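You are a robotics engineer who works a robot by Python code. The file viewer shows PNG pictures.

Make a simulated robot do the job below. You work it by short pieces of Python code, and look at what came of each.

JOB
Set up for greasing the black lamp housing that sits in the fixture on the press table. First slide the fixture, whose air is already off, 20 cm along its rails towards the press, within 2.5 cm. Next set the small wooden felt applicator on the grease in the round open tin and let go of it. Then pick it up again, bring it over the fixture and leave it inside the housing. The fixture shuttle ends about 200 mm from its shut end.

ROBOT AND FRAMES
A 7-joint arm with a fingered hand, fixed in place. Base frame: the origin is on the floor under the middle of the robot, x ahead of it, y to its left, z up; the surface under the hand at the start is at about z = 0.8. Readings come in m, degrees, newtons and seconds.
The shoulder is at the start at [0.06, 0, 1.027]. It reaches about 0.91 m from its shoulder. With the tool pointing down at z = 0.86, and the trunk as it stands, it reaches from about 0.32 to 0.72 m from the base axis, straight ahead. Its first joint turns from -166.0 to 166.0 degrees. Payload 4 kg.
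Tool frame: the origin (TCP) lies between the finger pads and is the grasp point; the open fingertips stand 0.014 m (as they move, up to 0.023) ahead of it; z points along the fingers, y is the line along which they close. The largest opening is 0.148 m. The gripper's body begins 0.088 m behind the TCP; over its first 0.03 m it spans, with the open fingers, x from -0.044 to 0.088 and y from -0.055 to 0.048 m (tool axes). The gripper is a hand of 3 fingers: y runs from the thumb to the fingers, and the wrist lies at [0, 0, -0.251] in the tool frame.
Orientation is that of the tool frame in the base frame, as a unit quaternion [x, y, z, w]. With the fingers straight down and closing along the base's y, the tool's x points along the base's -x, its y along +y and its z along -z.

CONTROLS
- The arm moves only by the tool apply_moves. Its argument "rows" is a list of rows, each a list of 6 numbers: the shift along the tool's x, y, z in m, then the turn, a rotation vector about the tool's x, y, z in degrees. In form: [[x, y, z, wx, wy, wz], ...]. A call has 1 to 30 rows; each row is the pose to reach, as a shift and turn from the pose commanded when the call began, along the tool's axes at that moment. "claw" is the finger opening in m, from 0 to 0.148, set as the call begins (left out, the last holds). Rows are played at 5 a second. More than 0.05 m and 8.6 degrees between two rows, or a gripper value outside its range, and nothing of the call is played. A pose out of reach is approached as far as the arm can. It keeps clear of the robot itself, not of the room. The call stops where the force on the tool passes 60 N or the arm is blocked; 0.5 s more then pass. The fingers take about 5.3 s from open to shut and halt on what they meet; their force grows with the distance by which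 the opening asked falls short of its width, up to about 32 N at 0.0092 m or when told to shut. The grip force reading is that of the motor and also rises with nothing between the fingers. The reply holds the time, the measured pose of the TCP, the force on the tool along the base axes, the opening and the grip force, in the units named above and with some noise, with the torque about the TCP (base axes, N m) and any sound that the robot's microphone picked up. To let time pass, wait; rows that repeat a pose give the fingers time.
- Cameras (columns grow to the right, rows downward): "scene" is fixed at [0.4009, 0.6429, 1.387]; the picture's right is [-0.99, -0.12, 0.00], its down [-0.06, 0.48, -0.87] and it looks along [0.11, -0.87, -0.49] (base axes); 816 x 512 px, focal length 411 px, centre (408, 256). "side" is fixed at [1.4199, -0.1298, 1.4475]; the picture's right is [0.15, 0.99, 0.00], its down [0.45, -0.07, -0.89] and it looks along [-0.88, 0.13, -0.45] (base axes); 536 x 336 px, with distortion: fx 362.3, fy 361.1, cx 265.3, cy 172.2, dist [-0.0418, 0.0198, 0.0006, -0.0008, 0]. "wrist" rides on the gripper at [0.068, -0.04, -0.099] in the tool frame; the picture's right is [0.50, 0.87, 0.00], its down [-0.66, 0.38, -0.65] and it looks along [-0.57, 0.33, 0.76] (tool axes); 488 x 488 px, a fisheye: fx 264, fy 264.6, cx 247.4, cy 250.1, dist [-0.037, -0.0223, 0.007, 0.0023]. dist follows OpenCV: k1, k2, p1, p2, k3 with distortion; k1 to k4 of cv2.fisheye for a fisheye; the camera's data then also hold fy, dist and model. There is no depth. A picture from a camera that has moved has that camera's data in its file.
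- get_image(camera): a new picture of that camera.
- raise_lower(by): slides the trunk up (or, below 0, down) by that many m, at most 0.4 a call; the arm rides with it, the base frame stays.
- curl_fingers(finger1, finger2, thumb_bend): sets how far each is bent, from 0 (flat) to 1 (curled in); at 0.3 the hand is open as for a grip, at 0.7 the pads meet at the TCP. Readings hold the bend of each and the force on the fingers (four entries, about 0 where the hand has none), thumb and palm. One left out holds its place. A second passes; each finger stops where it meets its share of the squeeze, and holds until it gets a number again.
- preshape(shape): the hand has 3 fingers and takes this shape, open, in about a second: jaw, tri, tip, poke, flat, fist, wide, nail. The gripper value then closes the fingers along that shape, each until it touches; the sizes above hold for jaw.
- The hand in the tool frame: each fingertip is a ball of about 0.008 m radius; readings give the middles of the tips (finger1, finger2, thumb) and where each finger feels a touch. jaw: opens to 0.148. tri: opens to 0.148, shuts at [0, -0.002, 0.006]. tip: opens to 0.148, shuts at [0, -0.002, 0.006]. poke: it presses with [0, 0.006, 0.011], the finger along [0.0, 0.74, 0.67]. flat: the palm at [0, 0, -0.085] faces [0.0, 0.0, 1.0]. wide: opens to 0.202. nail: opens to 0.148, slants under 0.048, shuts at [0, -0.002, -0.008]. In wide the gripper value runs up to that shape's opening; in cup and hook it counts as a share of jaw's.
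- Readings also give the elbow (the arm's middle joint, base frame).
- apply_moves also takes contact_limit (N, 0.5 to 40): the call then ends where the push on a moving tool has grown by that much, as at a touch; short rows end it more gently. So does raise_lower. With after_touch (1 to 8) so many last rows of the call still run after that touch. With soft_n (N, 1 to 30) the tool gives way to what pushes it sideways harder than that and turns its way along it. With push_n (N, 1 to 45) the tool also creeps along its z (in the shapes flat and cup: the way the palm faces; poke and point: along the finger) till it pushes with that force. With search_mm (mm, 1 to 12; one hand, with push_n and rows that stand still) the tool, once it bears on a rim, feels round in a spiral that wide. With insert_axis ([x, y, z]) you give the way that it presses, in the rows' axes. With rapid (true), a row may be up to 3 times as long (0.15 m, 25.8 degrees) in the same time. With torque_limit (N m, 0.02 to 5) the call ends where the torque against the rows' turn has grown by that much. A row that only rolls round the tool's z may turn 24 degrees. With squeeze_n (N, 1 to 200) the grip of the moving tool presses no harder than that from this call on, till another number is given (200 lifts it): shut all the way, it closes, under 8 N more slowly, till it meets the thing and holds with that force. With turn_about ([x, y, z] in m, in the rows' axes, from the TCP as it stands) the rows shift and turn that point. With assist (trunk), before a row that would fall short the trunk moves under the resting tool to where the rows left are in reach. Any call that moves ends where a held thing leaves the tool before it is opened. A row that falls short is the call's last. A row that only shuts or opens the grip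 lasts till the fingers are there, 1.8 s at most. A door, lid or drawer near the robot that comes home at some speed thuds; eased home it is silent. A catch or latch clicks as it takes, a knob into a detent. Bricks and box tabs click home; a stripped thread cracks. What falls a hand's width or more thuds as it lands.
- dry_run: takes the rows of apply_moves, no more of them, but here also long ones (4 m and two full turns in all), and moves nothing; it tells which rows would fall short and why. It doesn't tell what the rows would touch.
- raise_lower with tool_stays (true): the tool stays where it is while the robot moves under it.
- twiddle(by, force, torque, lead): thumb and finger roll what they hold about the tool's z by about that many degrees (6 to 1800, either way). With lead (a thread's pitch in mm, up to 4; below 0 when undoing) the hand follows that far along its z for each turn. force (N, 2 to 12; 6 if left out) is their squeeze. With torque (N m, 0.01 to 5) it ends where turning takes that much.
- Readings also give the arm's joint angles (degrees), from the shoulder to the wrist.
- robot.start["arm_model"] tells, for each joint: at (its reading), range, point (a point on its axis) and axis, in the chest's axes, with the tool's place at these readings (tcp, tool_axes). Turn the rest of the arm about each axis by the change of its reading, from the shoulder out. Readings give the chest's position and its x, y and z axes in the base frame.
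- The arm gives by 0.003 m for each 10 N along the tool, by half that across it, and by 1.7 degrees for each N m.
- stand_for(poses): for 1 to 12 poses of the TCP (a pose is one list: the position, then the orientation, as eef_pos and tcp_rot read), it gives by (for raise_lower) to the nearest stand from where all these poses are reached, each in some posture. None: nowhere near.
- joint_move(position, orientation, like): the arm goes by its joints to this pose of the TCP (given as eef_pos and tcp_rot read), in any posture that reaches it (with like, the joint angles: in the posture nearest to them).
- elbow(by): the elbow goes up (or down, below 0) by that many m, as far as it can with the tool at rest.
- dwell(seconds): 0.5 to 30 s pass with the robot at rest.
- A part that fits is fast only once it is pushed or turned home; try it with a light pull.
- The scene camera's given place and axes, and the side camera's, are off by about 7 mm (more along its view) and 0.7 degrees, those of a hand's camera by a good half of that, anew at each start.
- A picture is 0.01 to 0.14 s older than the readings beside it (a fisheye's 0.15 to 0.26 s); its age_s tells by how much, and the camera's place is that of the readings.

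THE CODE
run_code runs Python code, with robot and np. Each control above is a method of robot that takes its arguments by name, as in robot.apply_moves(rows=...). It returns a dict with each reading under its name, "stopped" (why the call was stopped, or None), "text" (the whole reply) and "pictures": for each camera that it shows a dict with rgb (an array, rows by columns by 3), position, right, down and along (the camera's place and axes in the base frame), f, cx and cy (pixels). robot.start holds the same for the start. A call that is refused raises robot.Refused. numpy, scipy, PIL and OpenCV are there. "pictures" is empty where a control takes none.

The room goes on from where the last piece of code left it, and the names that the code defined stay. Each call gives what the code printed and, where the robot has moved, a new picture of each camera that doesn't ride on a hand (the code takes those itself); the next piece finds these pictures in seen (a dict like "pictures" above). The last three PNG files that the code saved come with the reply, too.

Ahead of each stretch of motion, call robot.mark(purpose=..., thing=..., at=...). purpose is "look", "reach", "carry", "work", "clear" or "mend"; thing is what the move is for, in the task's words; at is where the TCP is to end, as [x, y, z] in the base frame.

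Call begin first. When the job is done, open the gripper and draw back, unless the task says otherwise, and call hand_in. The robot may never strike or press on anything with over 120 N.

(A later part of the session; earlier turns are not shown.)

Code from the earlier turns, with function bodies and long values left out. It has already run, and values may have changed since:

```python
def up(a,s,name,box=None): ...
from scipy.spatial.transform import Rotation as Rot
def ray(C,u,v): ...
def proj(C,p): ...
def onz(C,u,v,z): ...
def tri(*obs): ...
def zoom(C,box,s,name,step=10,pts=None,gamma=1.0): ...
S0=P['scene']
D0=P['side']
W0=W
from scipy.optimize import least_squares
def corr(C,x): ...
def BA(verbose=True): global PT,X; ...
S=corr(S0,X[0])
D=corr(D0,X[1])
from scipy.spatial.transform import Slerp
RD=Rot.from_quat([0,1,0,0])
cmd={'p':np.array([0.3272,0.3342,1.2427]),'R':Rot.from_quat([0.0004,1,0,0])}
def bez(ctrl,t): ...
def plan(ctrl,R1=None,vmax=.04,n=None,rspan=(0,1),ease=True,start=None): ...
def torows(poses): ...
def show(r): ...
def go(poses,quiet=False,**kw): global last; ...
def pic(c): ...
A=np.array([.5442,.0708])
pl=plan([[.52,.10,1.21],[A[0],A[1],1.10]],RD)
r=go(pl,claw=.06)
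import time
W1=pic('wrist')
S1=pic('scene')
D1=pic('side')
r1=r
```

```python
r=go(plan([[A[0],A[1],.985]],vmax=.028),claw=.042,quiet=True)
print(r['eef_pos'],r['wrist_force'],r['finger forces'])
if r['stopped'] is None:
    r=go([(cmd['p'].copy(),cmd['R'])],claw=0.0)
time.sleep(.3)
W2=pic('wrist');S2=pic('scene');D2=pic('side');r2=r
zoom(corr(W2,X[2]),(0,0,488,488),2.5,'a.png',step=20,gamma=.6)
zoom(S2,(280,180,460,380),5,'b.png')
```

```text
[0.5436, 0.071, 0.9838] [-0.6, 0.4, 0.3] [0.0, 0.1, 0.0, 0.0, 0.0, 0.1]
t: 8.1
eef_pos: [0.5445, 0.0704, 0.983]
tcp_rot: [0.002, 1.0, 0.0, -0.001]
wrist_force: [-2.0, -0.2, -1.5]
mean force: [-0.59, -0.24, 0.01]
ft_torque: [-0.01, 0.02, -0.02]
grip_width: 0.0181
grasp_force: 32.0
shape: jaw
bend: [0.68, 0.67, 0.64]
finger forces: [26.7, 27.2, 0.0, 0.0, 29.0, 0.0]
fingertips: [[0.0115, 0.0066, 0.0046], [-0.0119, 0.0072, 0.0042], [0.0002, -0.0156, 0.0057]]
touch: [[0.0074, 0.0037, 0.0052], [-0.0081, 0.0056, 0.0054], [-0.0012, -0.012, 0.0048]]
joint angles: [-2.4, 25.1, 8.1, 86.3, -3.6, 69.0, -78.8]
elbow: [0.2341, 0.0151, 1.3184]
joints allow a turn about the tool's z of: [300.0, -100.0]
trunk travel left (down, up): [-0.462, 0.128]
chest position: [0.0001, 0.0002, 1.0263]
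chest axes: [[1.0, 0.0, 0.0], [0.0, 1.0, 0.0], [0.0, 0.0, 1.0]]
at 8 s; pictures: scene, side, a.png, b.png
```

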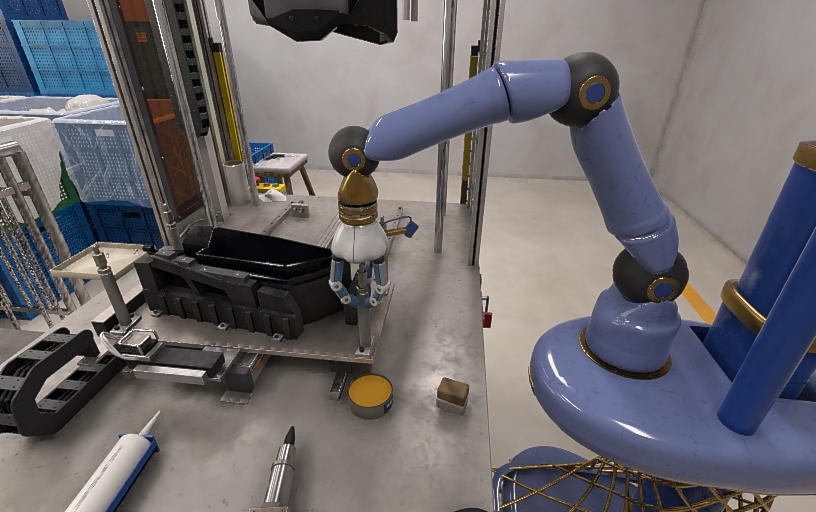

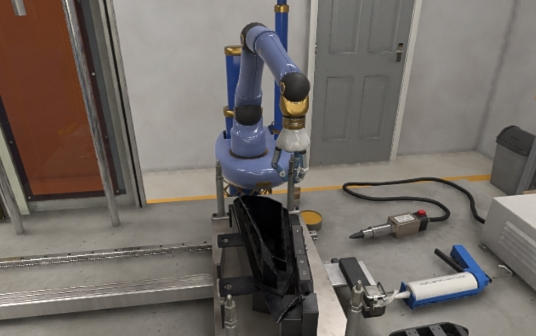

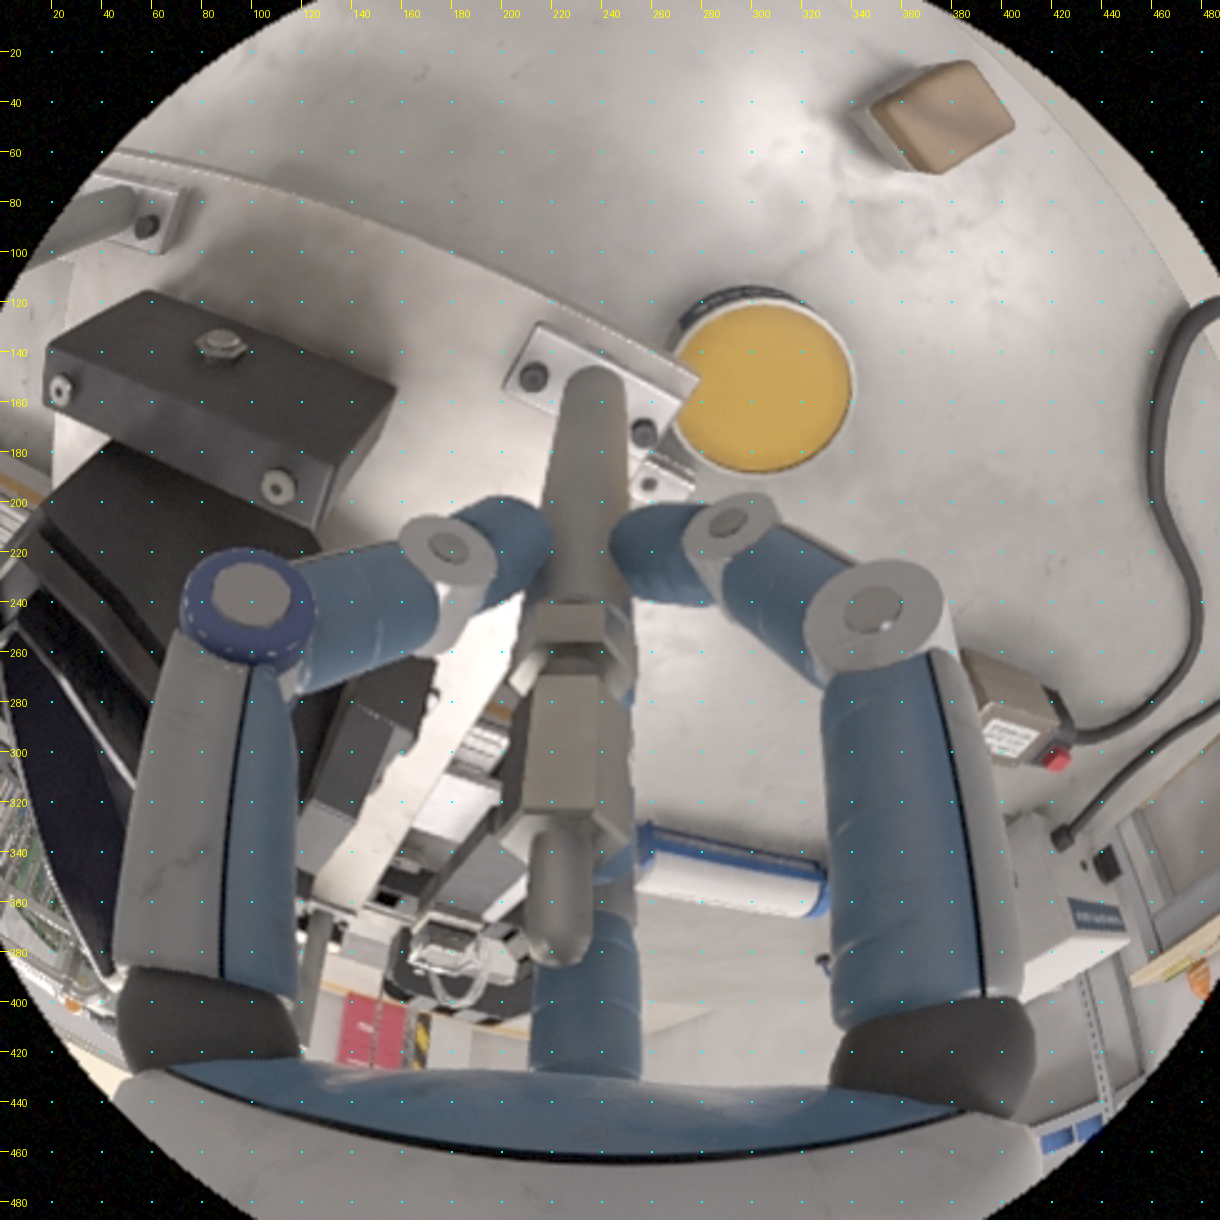

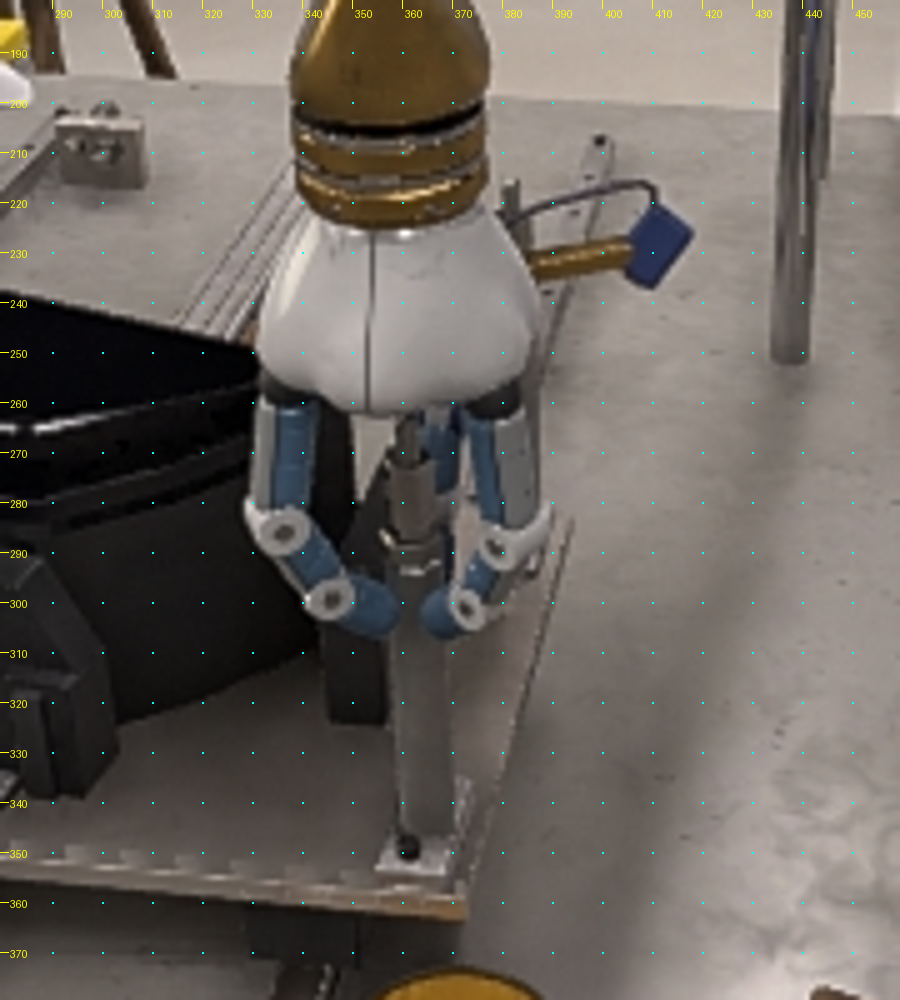

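```python
robot.mark(purpose='work',thing='fixture',at=[float(A[0]),float(A[1]-.202),.985])
r=go(plan([[A[0],A[1]-.202,.985]],n=22))
time.sleep(.3)
W3=pic('wrist');S3=pic('scene');D3=pic('side');r3=r
sh=np.array([0,-.2,0]);pp=[PT[k]+sh for k in('A','B','C','Dp','sA','sB','s1','s2','s3','s4')]
zoom(corr(W3,X[2]),(0,0,488,488),2.5,'a.png',step=20,gamma=.6,pts=pp)
zoom(corr(S3,X[0]),(140,150,440,330),5,'b.png',pts=pp,gamma=.6)
zoom(corr(D3,X[1]),(70,140,300,336),6,'c.png',pts=pp,gamma=.6)
```

```text
t: 12.7
eef_pos: [0.5433, -0.1202, 0.9831]
tcp_rot: [-0.002, 1.0, 0.006, -0.001]
wrist_force: [-5.5, 21.9, -1.8]
ft_torque: [0.19, 0.0, -0.01]
grip_width: 0.0173
grasp_force: 32.3
shape: jaw
bend: [0.66, 0.65, 0.66]
finger forces: [33.5, 34.3, 0.1, 0.1, 20.4, 0.0]
fingertips: [[0.0107, 0.0145, 0.0056], [-0.0124, 0.0141, 0.0056], [-0.0007, -0.0093, 0.0016]]
touch: [[0.0071, 0.0108, 0.0053], [-0.0085, 0.0114, 0.0059], [-0.0009, -0.0053, 0.0013]]
joint angles: [17.4, 26.8, 4.1, 83.3, -1.2, 70.2, -103.6]
elbow: [0.2335, -0.0534, 1.3118]
joints allow a turn about the tool's z of: [320.0, -110.0]
trunk travel left (down, up): [-0.462, 0.128]
chest position: [0.0018, 0.0014, 1.0276]
chest axes: [[1.0, 0.0001, 0.0002], [-0.0001, 1.0, -0.0021], [-0.0002, 0.0021, 1.0]]
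at 13 s; pictures: scene, side, a.png, b.png, c.png
```

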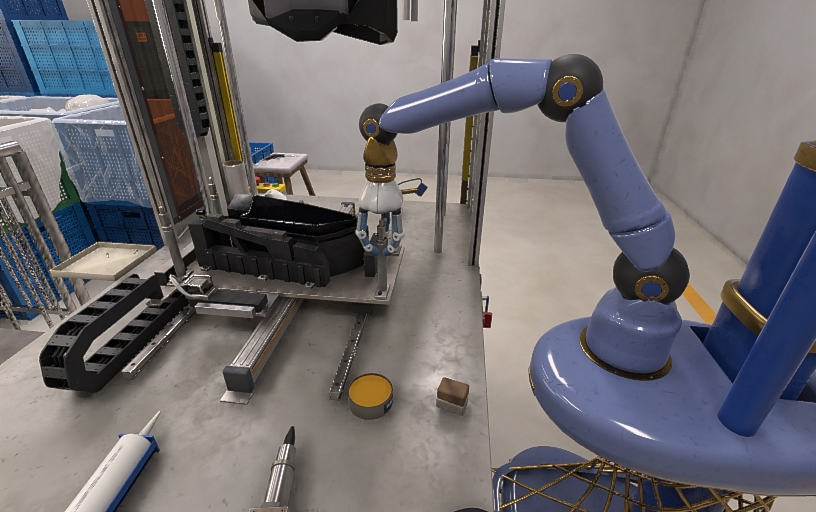

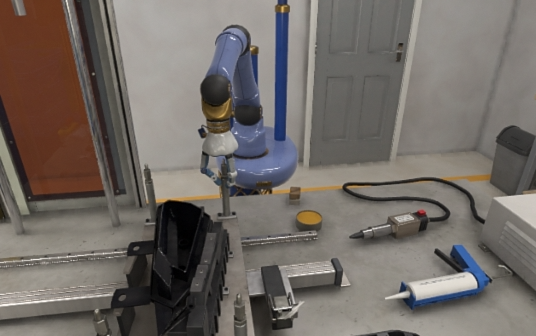

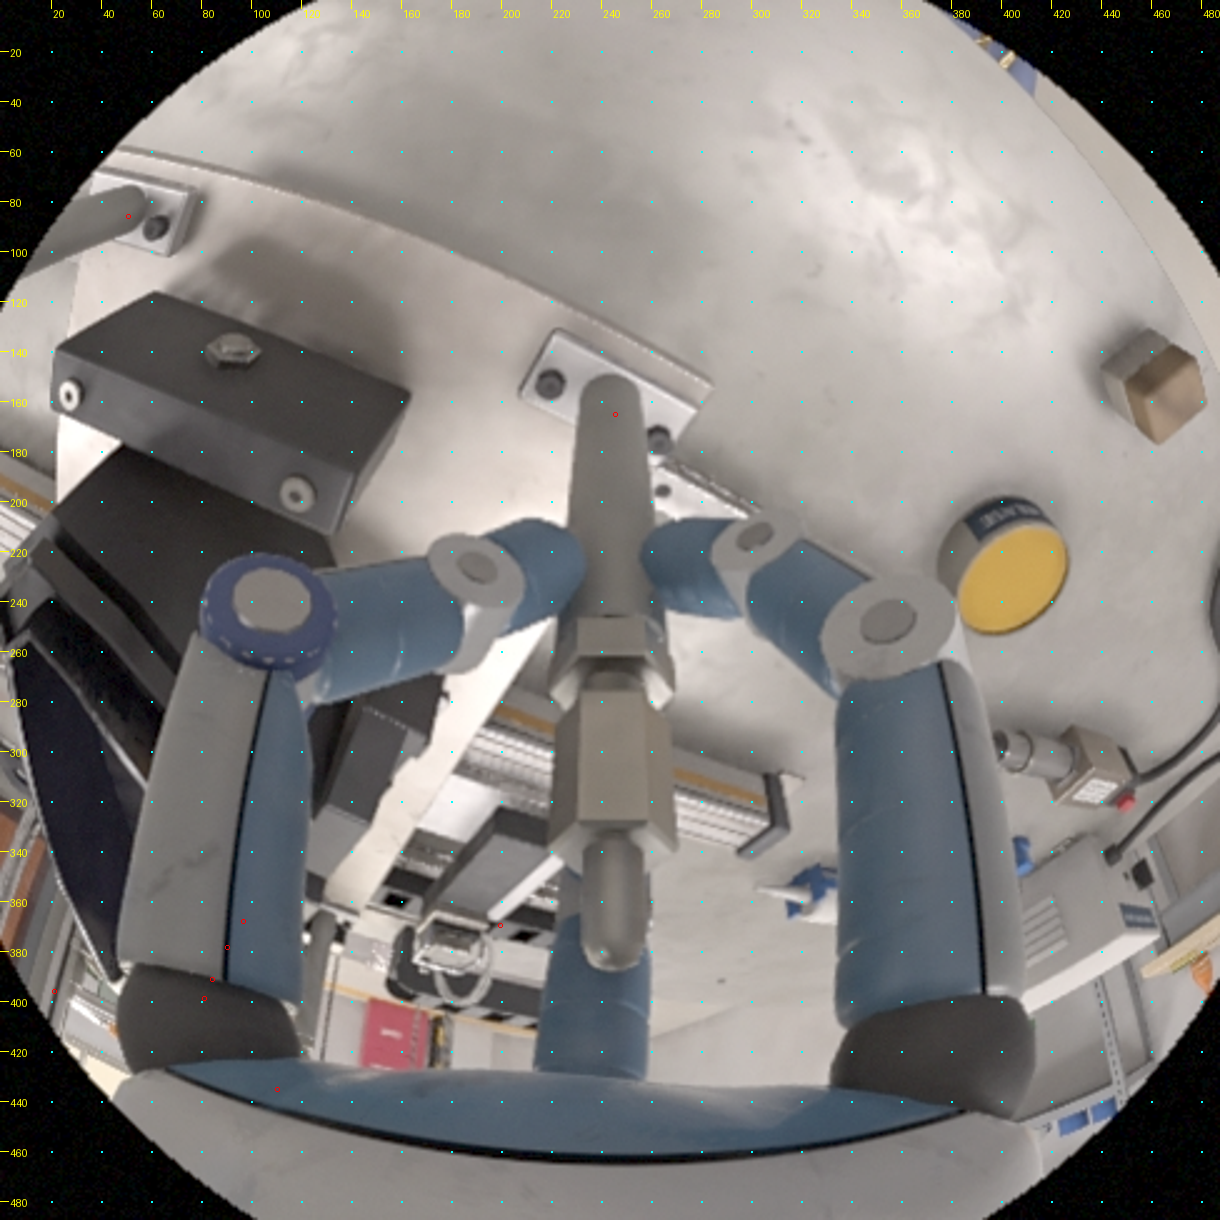

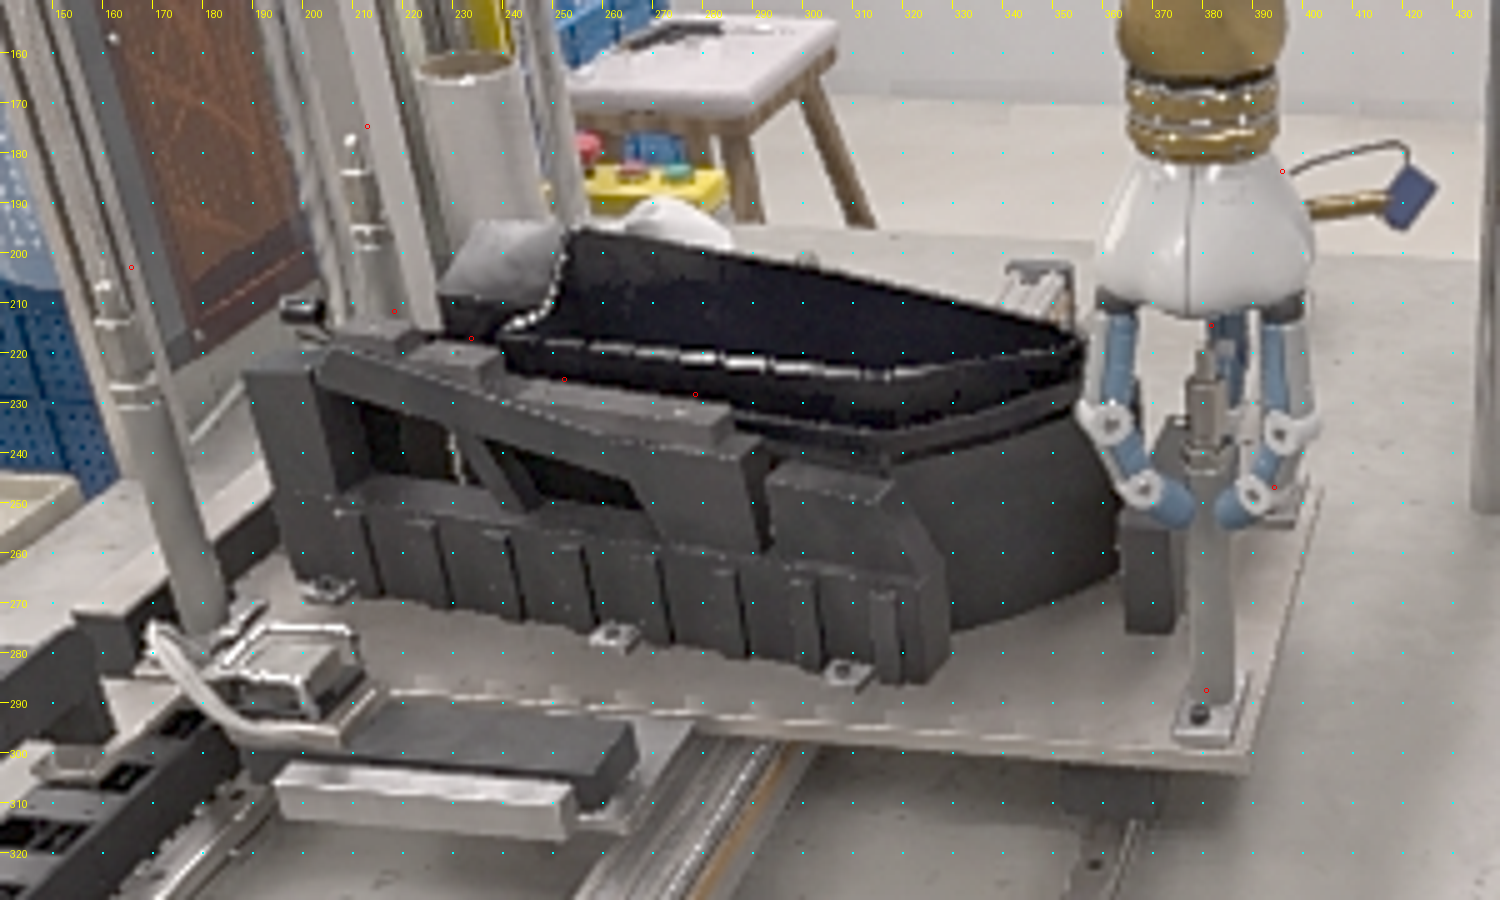

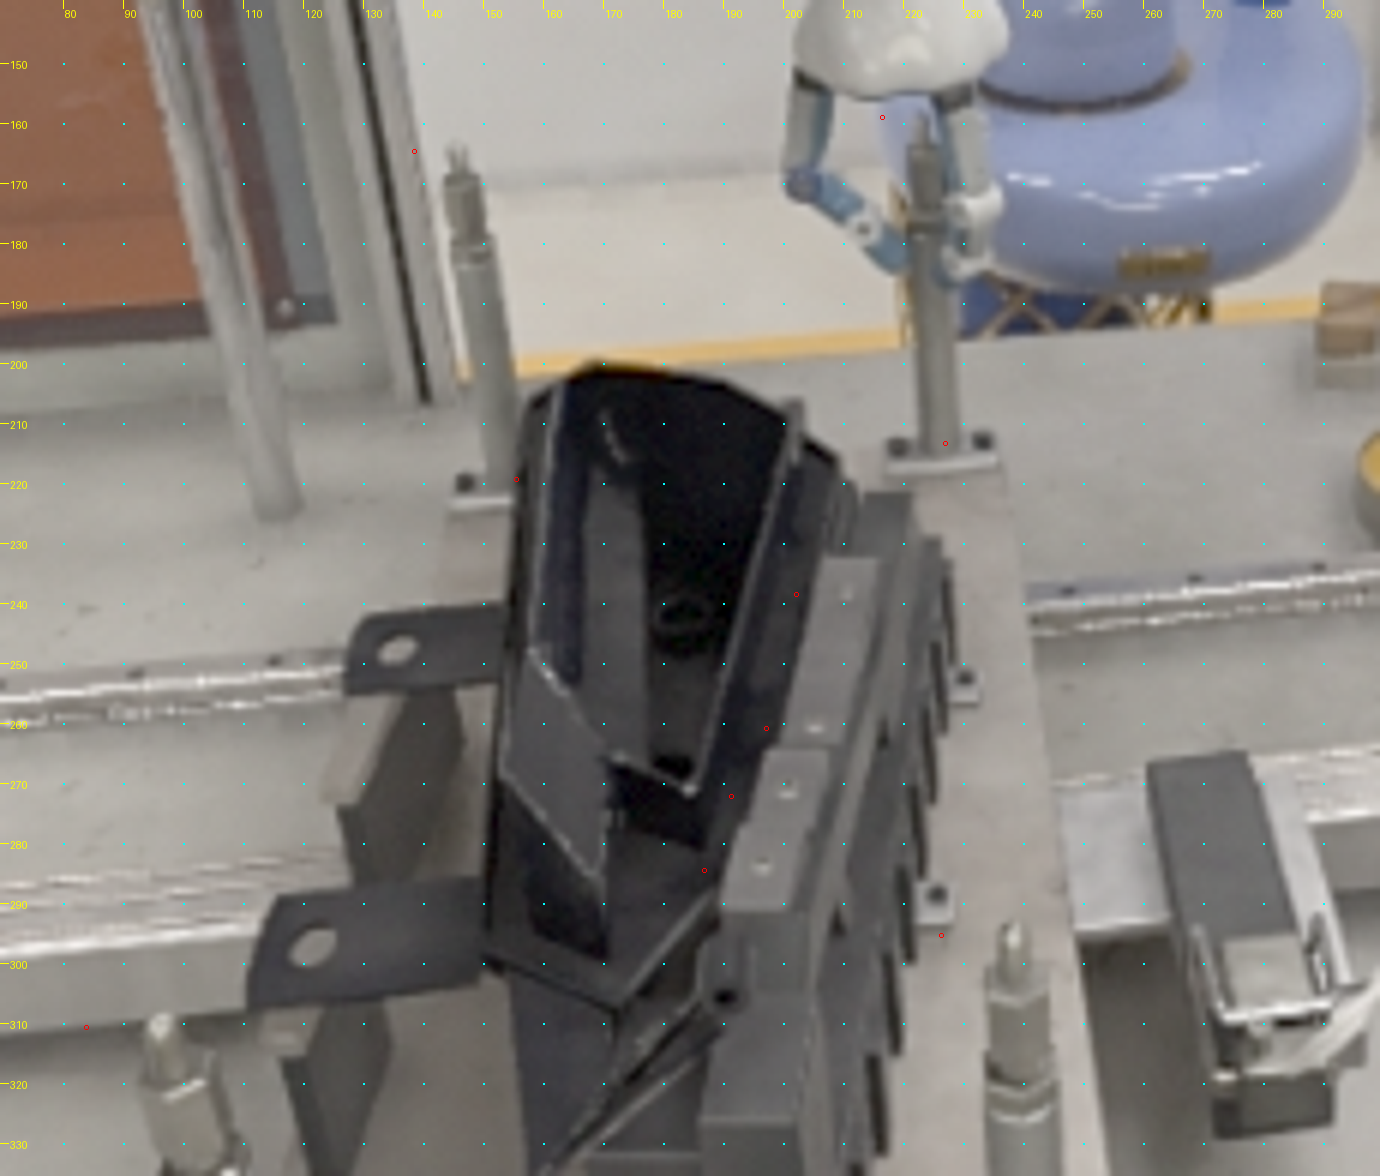

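```python
def shift_of(ob):
    f=lambda s:np.concatenate([proj(C,PT[k]+[0,s[0],0])-[u,v] for C,k,u,v in ob])
    s=least_squares(f,[-.2]);return s.x[0],f(s.x).round(1)
s,e=shift_of([(D,'C',238.3,294),(D,'Dp',96,309.5),(D,'B',145.5,164),(D,'sA',233.2,213),(S,'sA',379.3,292.5),(S,'C',160.3,206.3),(S,'Dp',209.5,177)])
print(s,e)
rest=-.2-s
tgt=cmd['p']+[0,rest,0]
robot.mark(purpose='work',thing='fixture',at=[float(x) for x in tgt])
r=go(plan([tgt],n=5))
time.sleep(.3)
S4=pic('scene');D4=pic('side')
zoom(corr(S4,X[0]),(140,150,440,330),5,'b.png',pts=pp,gamma=.6)
zoom(corr(D4,X[1]),(70,140,300,336),6,'c.png',pts=pp,gamma=.6)
```

```text
-0.18294920843072227 [-0.1  0.2  0.7 -0.1 -0.1  0.3 -0.1 -0.   0.  -0.5  0.4 -0.5  0.1 -0.2]
t: 14.0
eef_pos: [0.5442, -0.1365, 0.9847]
tcp_rot: [-0.002, 1.0, 0.006, -0.002]
wrist_force: [-5.0, 23.8, -4.3]
ft_torque: [0.14, 0.02, -0.05]
grip_width: 0.0173
grasp_force: 32.1
shape: jaw
bend: [0.66, 0.65, 0.66]
finger forces: [33.5, 34.2, 0.0, 0.0, 20.0, 0.0]
fingertips: [[0.0107, 0.0145, 0.0056], [-0.0124, 0.0141, 0.0056], [-0.0007, -0.0093, 0.0016]]
touch: [[0.0068, 0.011, 0.0061], [-0.0092, 0.0122, 0.0064], [-0.0006, -0.0051, 0.0012]]
joint angles: [19.1, 27.6, 3.8, 82.0, -1.1, 70.8, -105.5]
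elbow: [0.2402, -0.0596, 1.3083]
joints allow a turn about the tool's z of: [320.0, -70.0]
trunk travel left (down, up): [-0.462, 0.128]
chest position: [0.0019, 0.0014, 1.0275]
chest axes: [[1.0, 0.0001, 0.0], [-0.0001, 1.0, -0.0021], [0.0, 0.0021, 1.0]]
at 14 s; pictures: scene, side, b.png, c.png
```

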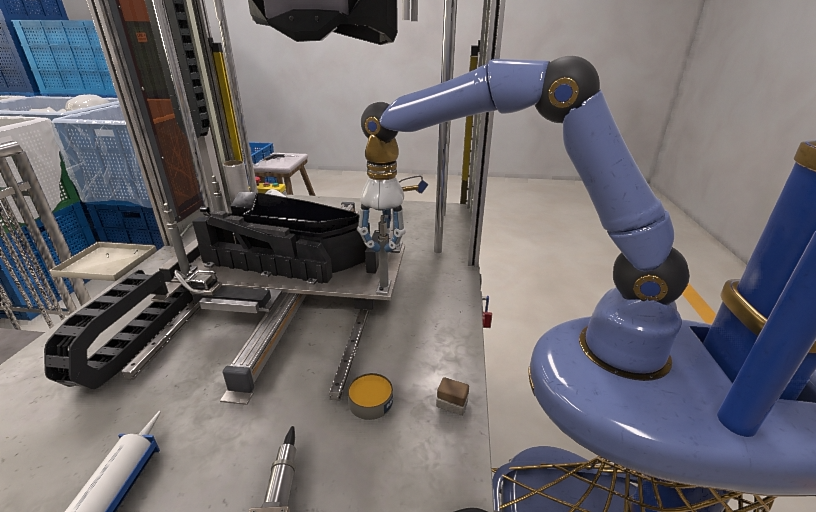

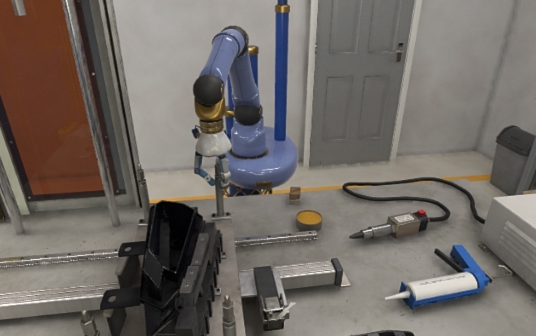

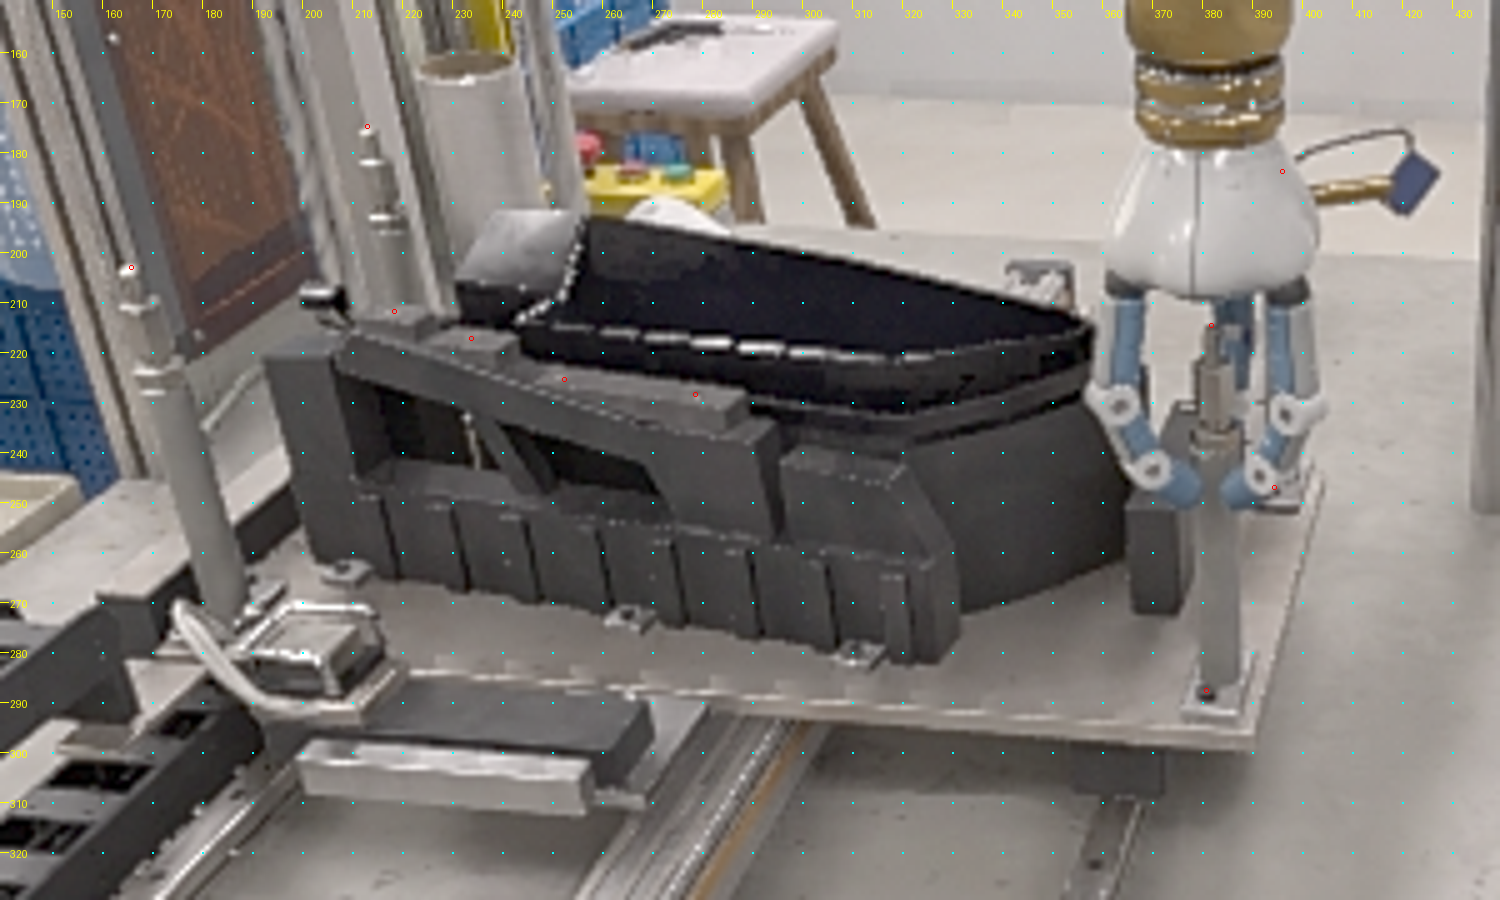

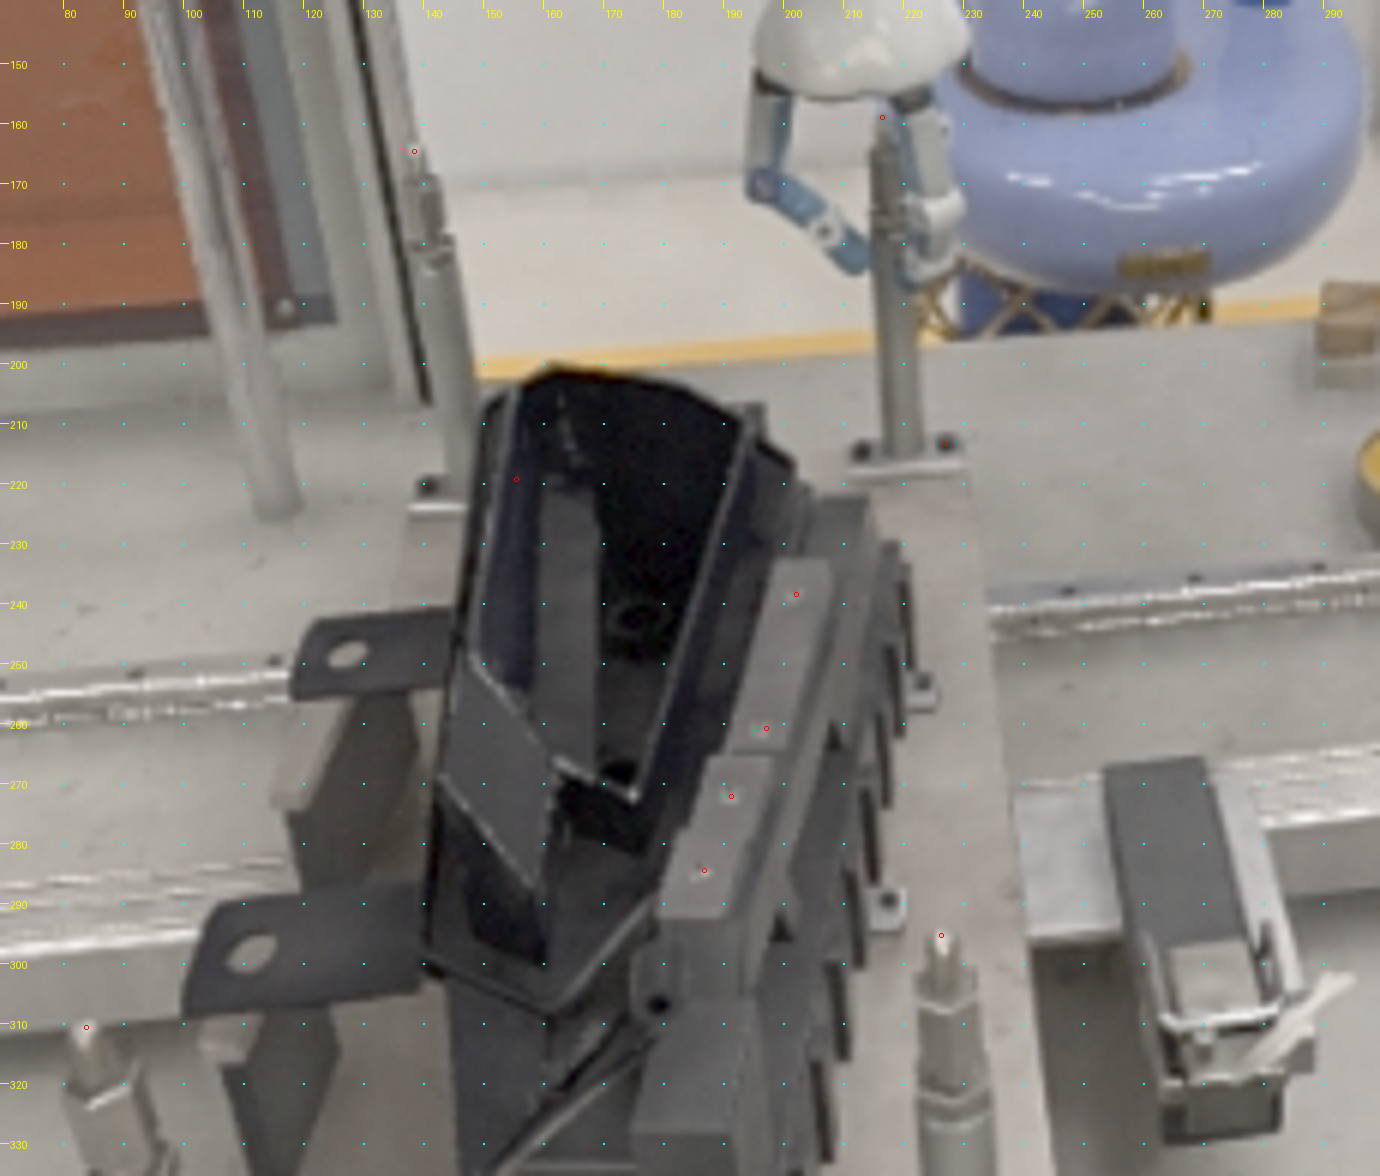

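```python
def avg(c,n=12):
    L=[pic(c) for _ in range(n)];C=dict(L[-1]);C['rgb']=np.mean([x['rgb'] for x in L],0)
    for k in('position','right','down','along'): C[k]=np.mean([x[k] for x in L],0)
    print(c,'std',np.std([x['rgb'].astype(float) for x in L],0).mean())
    return C
D4a=avg('side',20)
def dark(C,g=3.5): 
    C=dict(C);C['rgb']=np.clip(np.asarray(C['rgb'],float)*g,0,255);return C
zoom(dark(D4a),(135,190,215,290),12,'a.png',gamma=.6,step=5)
D0a=dict(D0);D0a['rgb']=np.mean([D0['rgb'],D1['rgb'],D2['rgb']],0)
zoom(dark(D0a),(225,185,305,285),12,'b.png',gamma=.6,step=5)
zoom(W2,(330,10,420,85),12,'c.png',step=5)
```

```text
side std 0.7376215391560539
at 14 s; pictures: a.png, b.png, c.png
```

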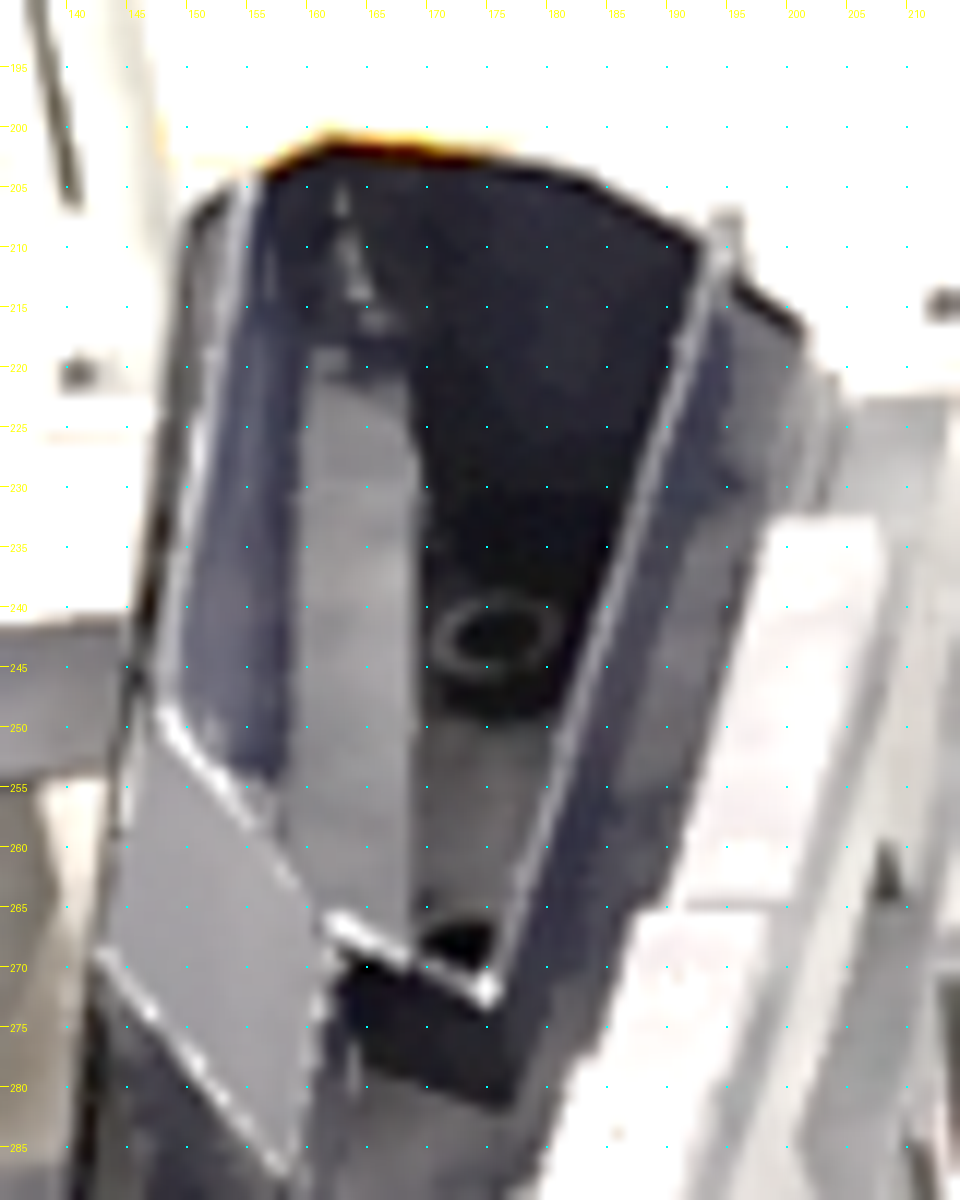

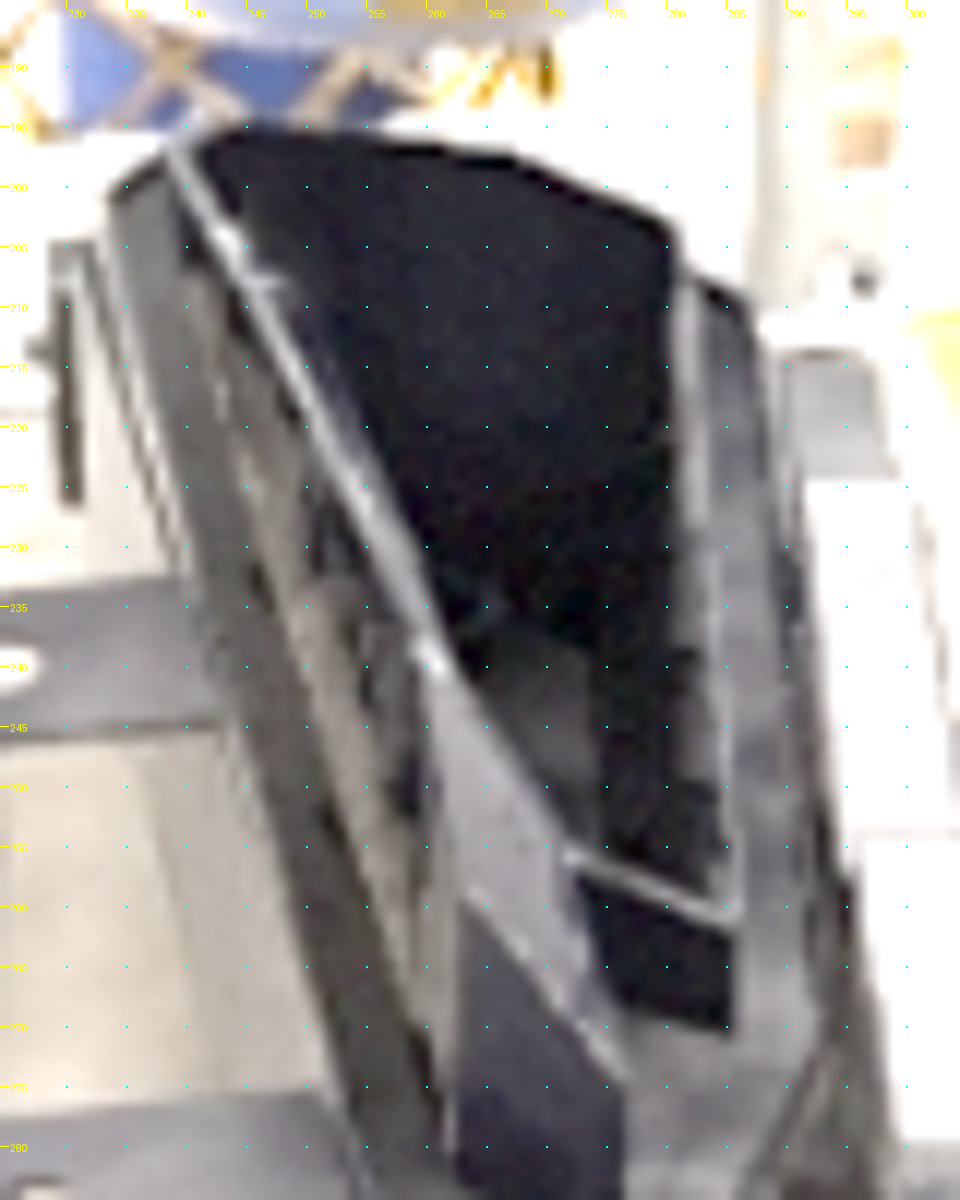

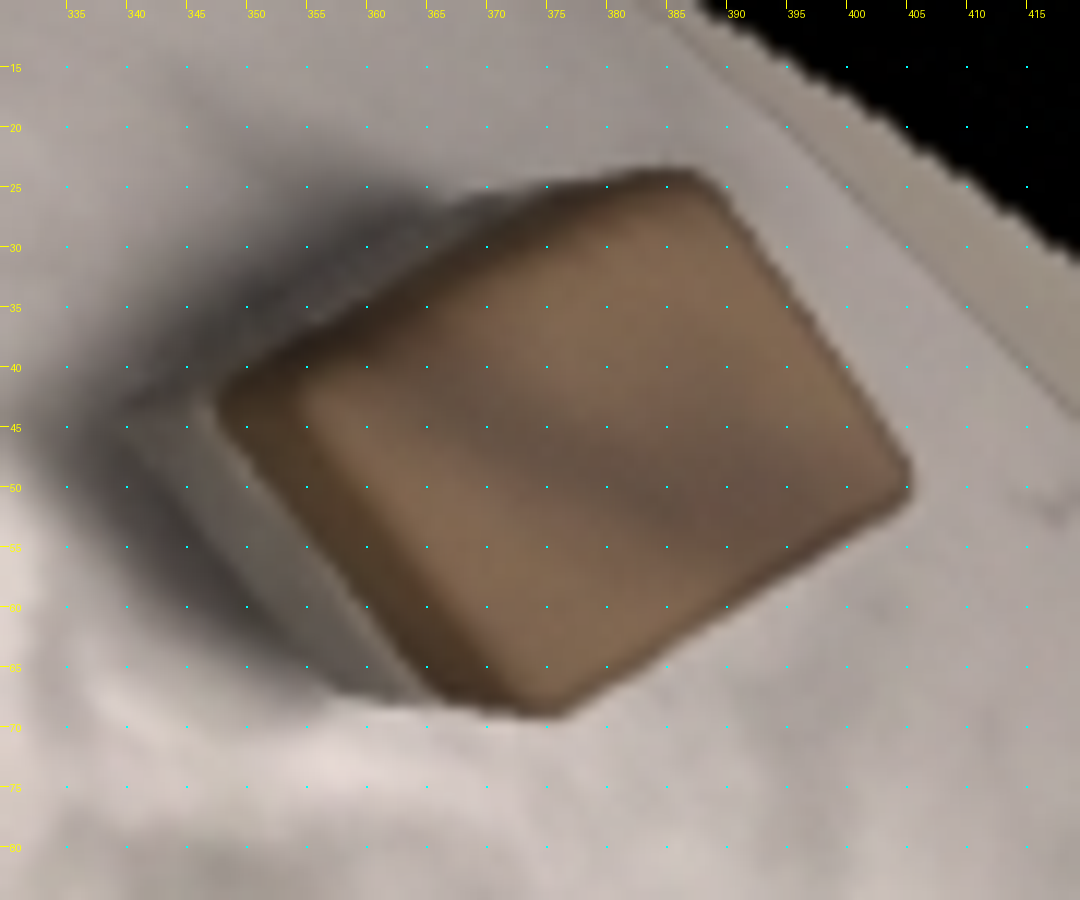

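```python
def shifted(C,dy):
    C=dict(C);C['position']=np.array(C['position'])+[0,dy,0];return C
Sb=shifted(S,-.2);Db=shifted(D,-.2)  # 'before' views in the present fixture place
W1b=shifted(corr(W1,X[2]),-.2);W2b=shifted(corr(W2,X[2]),-.2);W0b=shifted(corr(W0,X[2]),-.2)
rim={}
rim['r1']=tri((Sb,196,253.5),(Db,285,261),(D,175,272),(S,243.5,213.5))
rim['r2']=tri((Sb,285,265.5),(Db,281,204),(D,194.5,211),(S,319,221))
rim['r2b']=tri((Db,267,197.5),(D,183,204),(Sb,308,260.5))
rim['r3']=tri((Sb,336,253),(Db,243.5,195.3),(D,162,200.8))
rim['r3b']=tri((Sb,331,250),(Db,239,197),(D,155.5,204))
rim['r4']=tri((Sb,213.5,227),(Db,260,239.5),(D,148.3,249),(S,256,193))
rim['r5']=tri((Sb,208,246),(Db,272,256),(D,162,266))
for k,v in rim.items(): print(k,v)
print('ring',tri((D,175.5,242.5),(Db,261,233)))
for z in (.88,.89,.9,.91,.92,.93,.94):
    p=onz(D,175.5,242.5,z);q=onz(D,175,249.5,z);e=onz(D,168.7,258,z);h=onz(D,173,268,z)
    print(z,'ring',p.round(3),proj(Db,p).round(1),'shadow',q.round(3),proj(Db,q).round(1),'edge',e.round(3),proj(Db,e).round(1),'h2',h.round(3),proj(Db,h).round(1))
# knuckles
def tool(r,p): return Rot.from_quat(r['tcp_rot']).inv().apply(np.array(p)-r['eef_pos']).round(4)
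W1c=corr(W1,X[2]);W2c=corr(W2,X[2]);W0c=corr(W0,X[2])
for nm,rr,ob in [('k1 .06',r1,[(S,383.3,221.7),(W1c,400,232)]),('k2 .06',r1,[(S,380.5,240.5),(W1c,343,187.5)]),('k1 .018',r2,[(S,379,289),(W2c,349,243)]),('k2 .018',r2,[(S,373,301),(W2c,290.5,208)])]:
    p,e=tri(*ob);t=tool(rr,p);print(nm,t,e,'r',t[0]*.866+t[1]*.5,'lat',t[0]*.5-t[1]*.866)
for z in (.84,.843):
  print([onz(W2c,u,v,z).round(4) for u,v in [(353,41.5),(388,23.5),(406.5,50.5),(374,70.5)]])
print(tri((S,443,376.5),(W2c,353,41.5)),tri((S,468.5,384),(W2c,388,23.5)),tri((S,463,400),(W2c,406.5,50.5)),tri((S,436.5,391.5),(W2c,374,70.5)))
```

```text
r1 (array([ 0.8995, -0.2175,  0.9949]), [0.0007, 0.0001, 0.0002, 0.0005])
r2 (array([ 0.7039, -0.1882,  0.998 ]), [0.0004, 0.0011, 0.0014, 0.0024])
r2b (array([ 0.669 , -0.2151,  0.9965]), [0.0005, 0.0004, 0.0002])
r3 (array([ 0.63  , -0.2687,  0.986 ]), [0.0004, 0.0011, 0.0009])
r3b (array([ 0.6432, -0.2812,  0.9872]), [0.0014, 0.0013, 0.0007])
r4 (array([ 0.8788, -0.2606,  1.0337]), [0.0006, 0.0006, 0.0015, 0.002])
r5 (array([ 0.8868, -0.2405,  1.    ]), [0.0001, 0.0009, 0.0008])
ring (array([ 0.716 , -0.237 ,  0.9252]), [0.002, 0.002])
0.88 ring [ 0.659 -0.246  0.88 ] [254.8 235.3] shadow [ 0.687 -0.245  0.88 ] [256.4 241.9] edge [ 0.717 -0.258  0.88 ] [252.8 250. ] h2 [ 0.754 -0.245  0.88 ] [260.1 259.4]
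0.89 ring [ 0.672 -0.244  0.89 ] [256.1 235.2] shadow [ 0.7   -0.243  0.89 ] [257.8 241.8] edge [ 0.729 -0.255  0.89 ] [254.3 249.8] h2 [ 0.766 -0.243  0.89 ] [261.6 259.2]
0.9 ring [ 0.686 -0.242  0.9  ] [257.6 235.1] shadow [ 0.713 -0.241  0.9  ] [259.3 241.7] edge [ 0.742 -0.253  0.9  ] [255.8 249.7] h2 [ 0.777 -0.241  0.9  ] [263.2 259.1]
0.91 ring [ 0.699 -0.24   0.91 ] [259.1 234.9] shadow [ 0.726 -0.239  0.91 ] [260.8 241.5] edge [ 0.754 -0.251  0.91 ] [257.4 249.5] h2 [ 0.789 -0.239  0.91 ] [264.8 258.9]
0.92 ring [ 0.712 -0.238  0.92 ] [260.6 234.8] shadow [ 0.738 -0.237  0.92 ] [262.4 241.4] edge [ 0.766 -0.249  0.92 ] [259.1 249.4] h2 [ 0.801 -0.237  0.92 ] [266.5 258.7]
0.93 ring [ 0.726 -0.236  0.93 ] [262.2 234.6] shadow [ 0.751 -0.235  0.93 ] [264.1 241.2] edge [ 0.779 -0.247  0.93 ] [260.8 249.2] h2 [ 0.812 -0.235  0.93 ] [268.3 258.5]
0.94 ring [ 0.739 -0.234  0.94 ] [263.9 234.5] shadow [ 0.764 -0.233  0.94 ] [265.8 241. ] edge [ 0.791 -0.244  0.94 ] [262.5 249. ] h2 [ 0.824 -0.233  0.94 ] [270.1 258.4]
k1 .06 [ 0.0509  0.0321 -0.0375] [0.0048, 0.0048] r 0.0601294 lat -0.002348599999999996
k2 .06 [ 0.0441  0.0255 -0.0033] [0.0042, 0.0042] r 0.050940599999999996 lat -3.299999999999831e-05
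k1 .018 [ 0.0366  0.023  -0.0319] [0.0022, 0.0022] r 0.0431956 lat -0.001617999999999998
k2 .018 [ 0.0232  0.0131 -0.0001] [0.0021, 0.0021] r 0.0266412 lat 0.0002553999999999994
[array([0.3984, 0.1003, 0.84  ]), array([0.3517, 0.1155, 0.84  ]), array([0.3612, 0.147 , 0.84  ]), array([0.4089, 0.133 , 0.84  ])]
[array([0.3994, 0.0995, 0.843 ]), array([0.3532, 0.1145, 0.843 ]), array([0.3627, 0.1456, 0.843 ]), array([0.4098, 0.1318, 0.843 ])]
(array([0.3984, 0.0998, 0.8415]), [0.0005, 0.0005]) (array([0.3532, 0.1142, 0.8438]), [0.0004, 0.0004]) (array([0.3616, 0.147 , 0.84  ]), [0.0004, 0.0004]) (array([0.408 , 0.1334, 0.8387]), [0.0005, 0.0005])
at 14 s; pictures: none, as the robot has not moved
```

```python
ER={'f1':np.array([.866,.5,0]),'f2':np.array([-.866,.5,0]),'th':np.array([0,-1.,0])}
def hub(rr,C,f,r_,z_,w_):
    R=Rot.from_quat(rr['tcp_rot']);e=ER[f];l=np.cross([0,0,1.],e)
    c=R.apply(e*r_+[0,0,z_])+rr['eef_pos'];lw=R.apply(l)
    return proj(C,c+lw*w_*np.sign((C['position']-c)@lw))
data={('k1',.148):(robot.start,[(S,'f2',480.5,195),(S,'f1',644.3,203),(W0c,'f1',425,233),(W0c,'th',45.5,232)]),
('k2',.148):(robot.start,[(S,'f2',462,239),(S,'f1',650,250.7),(W0c,'f1',406,169),(W0c,'th',66,171.5)]),
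('k1',.06):(r1,[(S,'f2',319.7,218),(S,'f1',383.3,221.7),(W1c,'f1',400,232),(W1c,'th',60.5,232)]),
('k2',.06):(r1,[(S,'f2',326.7,237.3),(S,'f1',380.5,240.5),(W1c,'f1',343,187.5),(W1c,'th',136,201)]),
('k1',.014):(r2,[(S,'f2',336.3,286),(S,'f1',379,289),(W2c,'f1',349,243),(W2c,'th',100,237)]),
('k2',.014):(r2,[(S,'f2',346,299.3),(S,'f1',373,301),(W2c,'f1',290.5,208),(W2c,'th',178.5,218)])}
for k,(rr,ob) in data.items():
    f=lambda x:np.concatenate([(hub(rr,C,fn,*x)-[u,v])/(1 if C is S else 3) for C,fn,u,v in ob])
    s=least_squares(f,[.05,-.02,.008],x_scale=.01);print(k,s.x.round(4),f(s.x).round(1))
dep=(Rot.from_quat(robot.start['tcp_rot']).apply(ER['f1']*.07+[0,0,-.04])+robot.start['eef_pos']-S['position'])@S['along']
print('k1 rad',14.8/S['f']*dep,'link',10.5/S['f']*dep,'k2 rad',13.3/S['f']*(dep+.015),'tip',12.5/S['f']*(dep+.025))
print('tin',tri((S,369.7,390),(W2c,304,153.5),(W1c,288,127),(corr(W3,X[2]),404.5,231)))
zoom(W2,(255,100,355,200),9,'a.png',step=10)
zoom(W3,(365,115,488,265),7,'b.png',step=10)
zoom(D4a,(280,180,330,240),14,'c.png',step=5)
```

```text
('k1', 0.148) [ 0.0658 -0.0463  0.0077] [-0.5 -0.5  0.3 -0.6 -1.1 -0.7  0.4 -0.5]
('k2', 0.148) [ 0.0775 -0.0146  0.0074] [-0.4 -0.   0.3 -0.6 -0.6 -0.3  0.9 -0.4]
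('k1', 0.06) [ 0.061  -0.0434  0.0087] [-1.1 -1.   0.7 -1.3 -0.5 -0.6  1.  -0.5]
('k2', 0.06) [ 0.0504 -0.0059  0.0034] [ 0.7 -0.1  1.  -0.1 -2.3  1.9 -2.2 -2.3]
('k1', 0.014) [ 0.0465 -0.0402  0.0088] [-1.1 -1.2 -0.2 -1.1  1.9 -1.4  2.8  0.4]
('k2', 0.014) [ 0.0282 -0.0035  0.002 ] [ 0.7 -0.6  0.9 -0.2  0.   1.3  0.2 -2. ]
k1 rad 0.009886786596553768 link 0.0070142742745820654 k2 rad 0.009370267005612014 tip 0.009110852192706402
tin (array([0.5258, 0.1333, 0.8265]), [0.0004, 0.0011, 0.0015, 0.0013])
at 14 s; pictures: a.png, b.png, c.png
```

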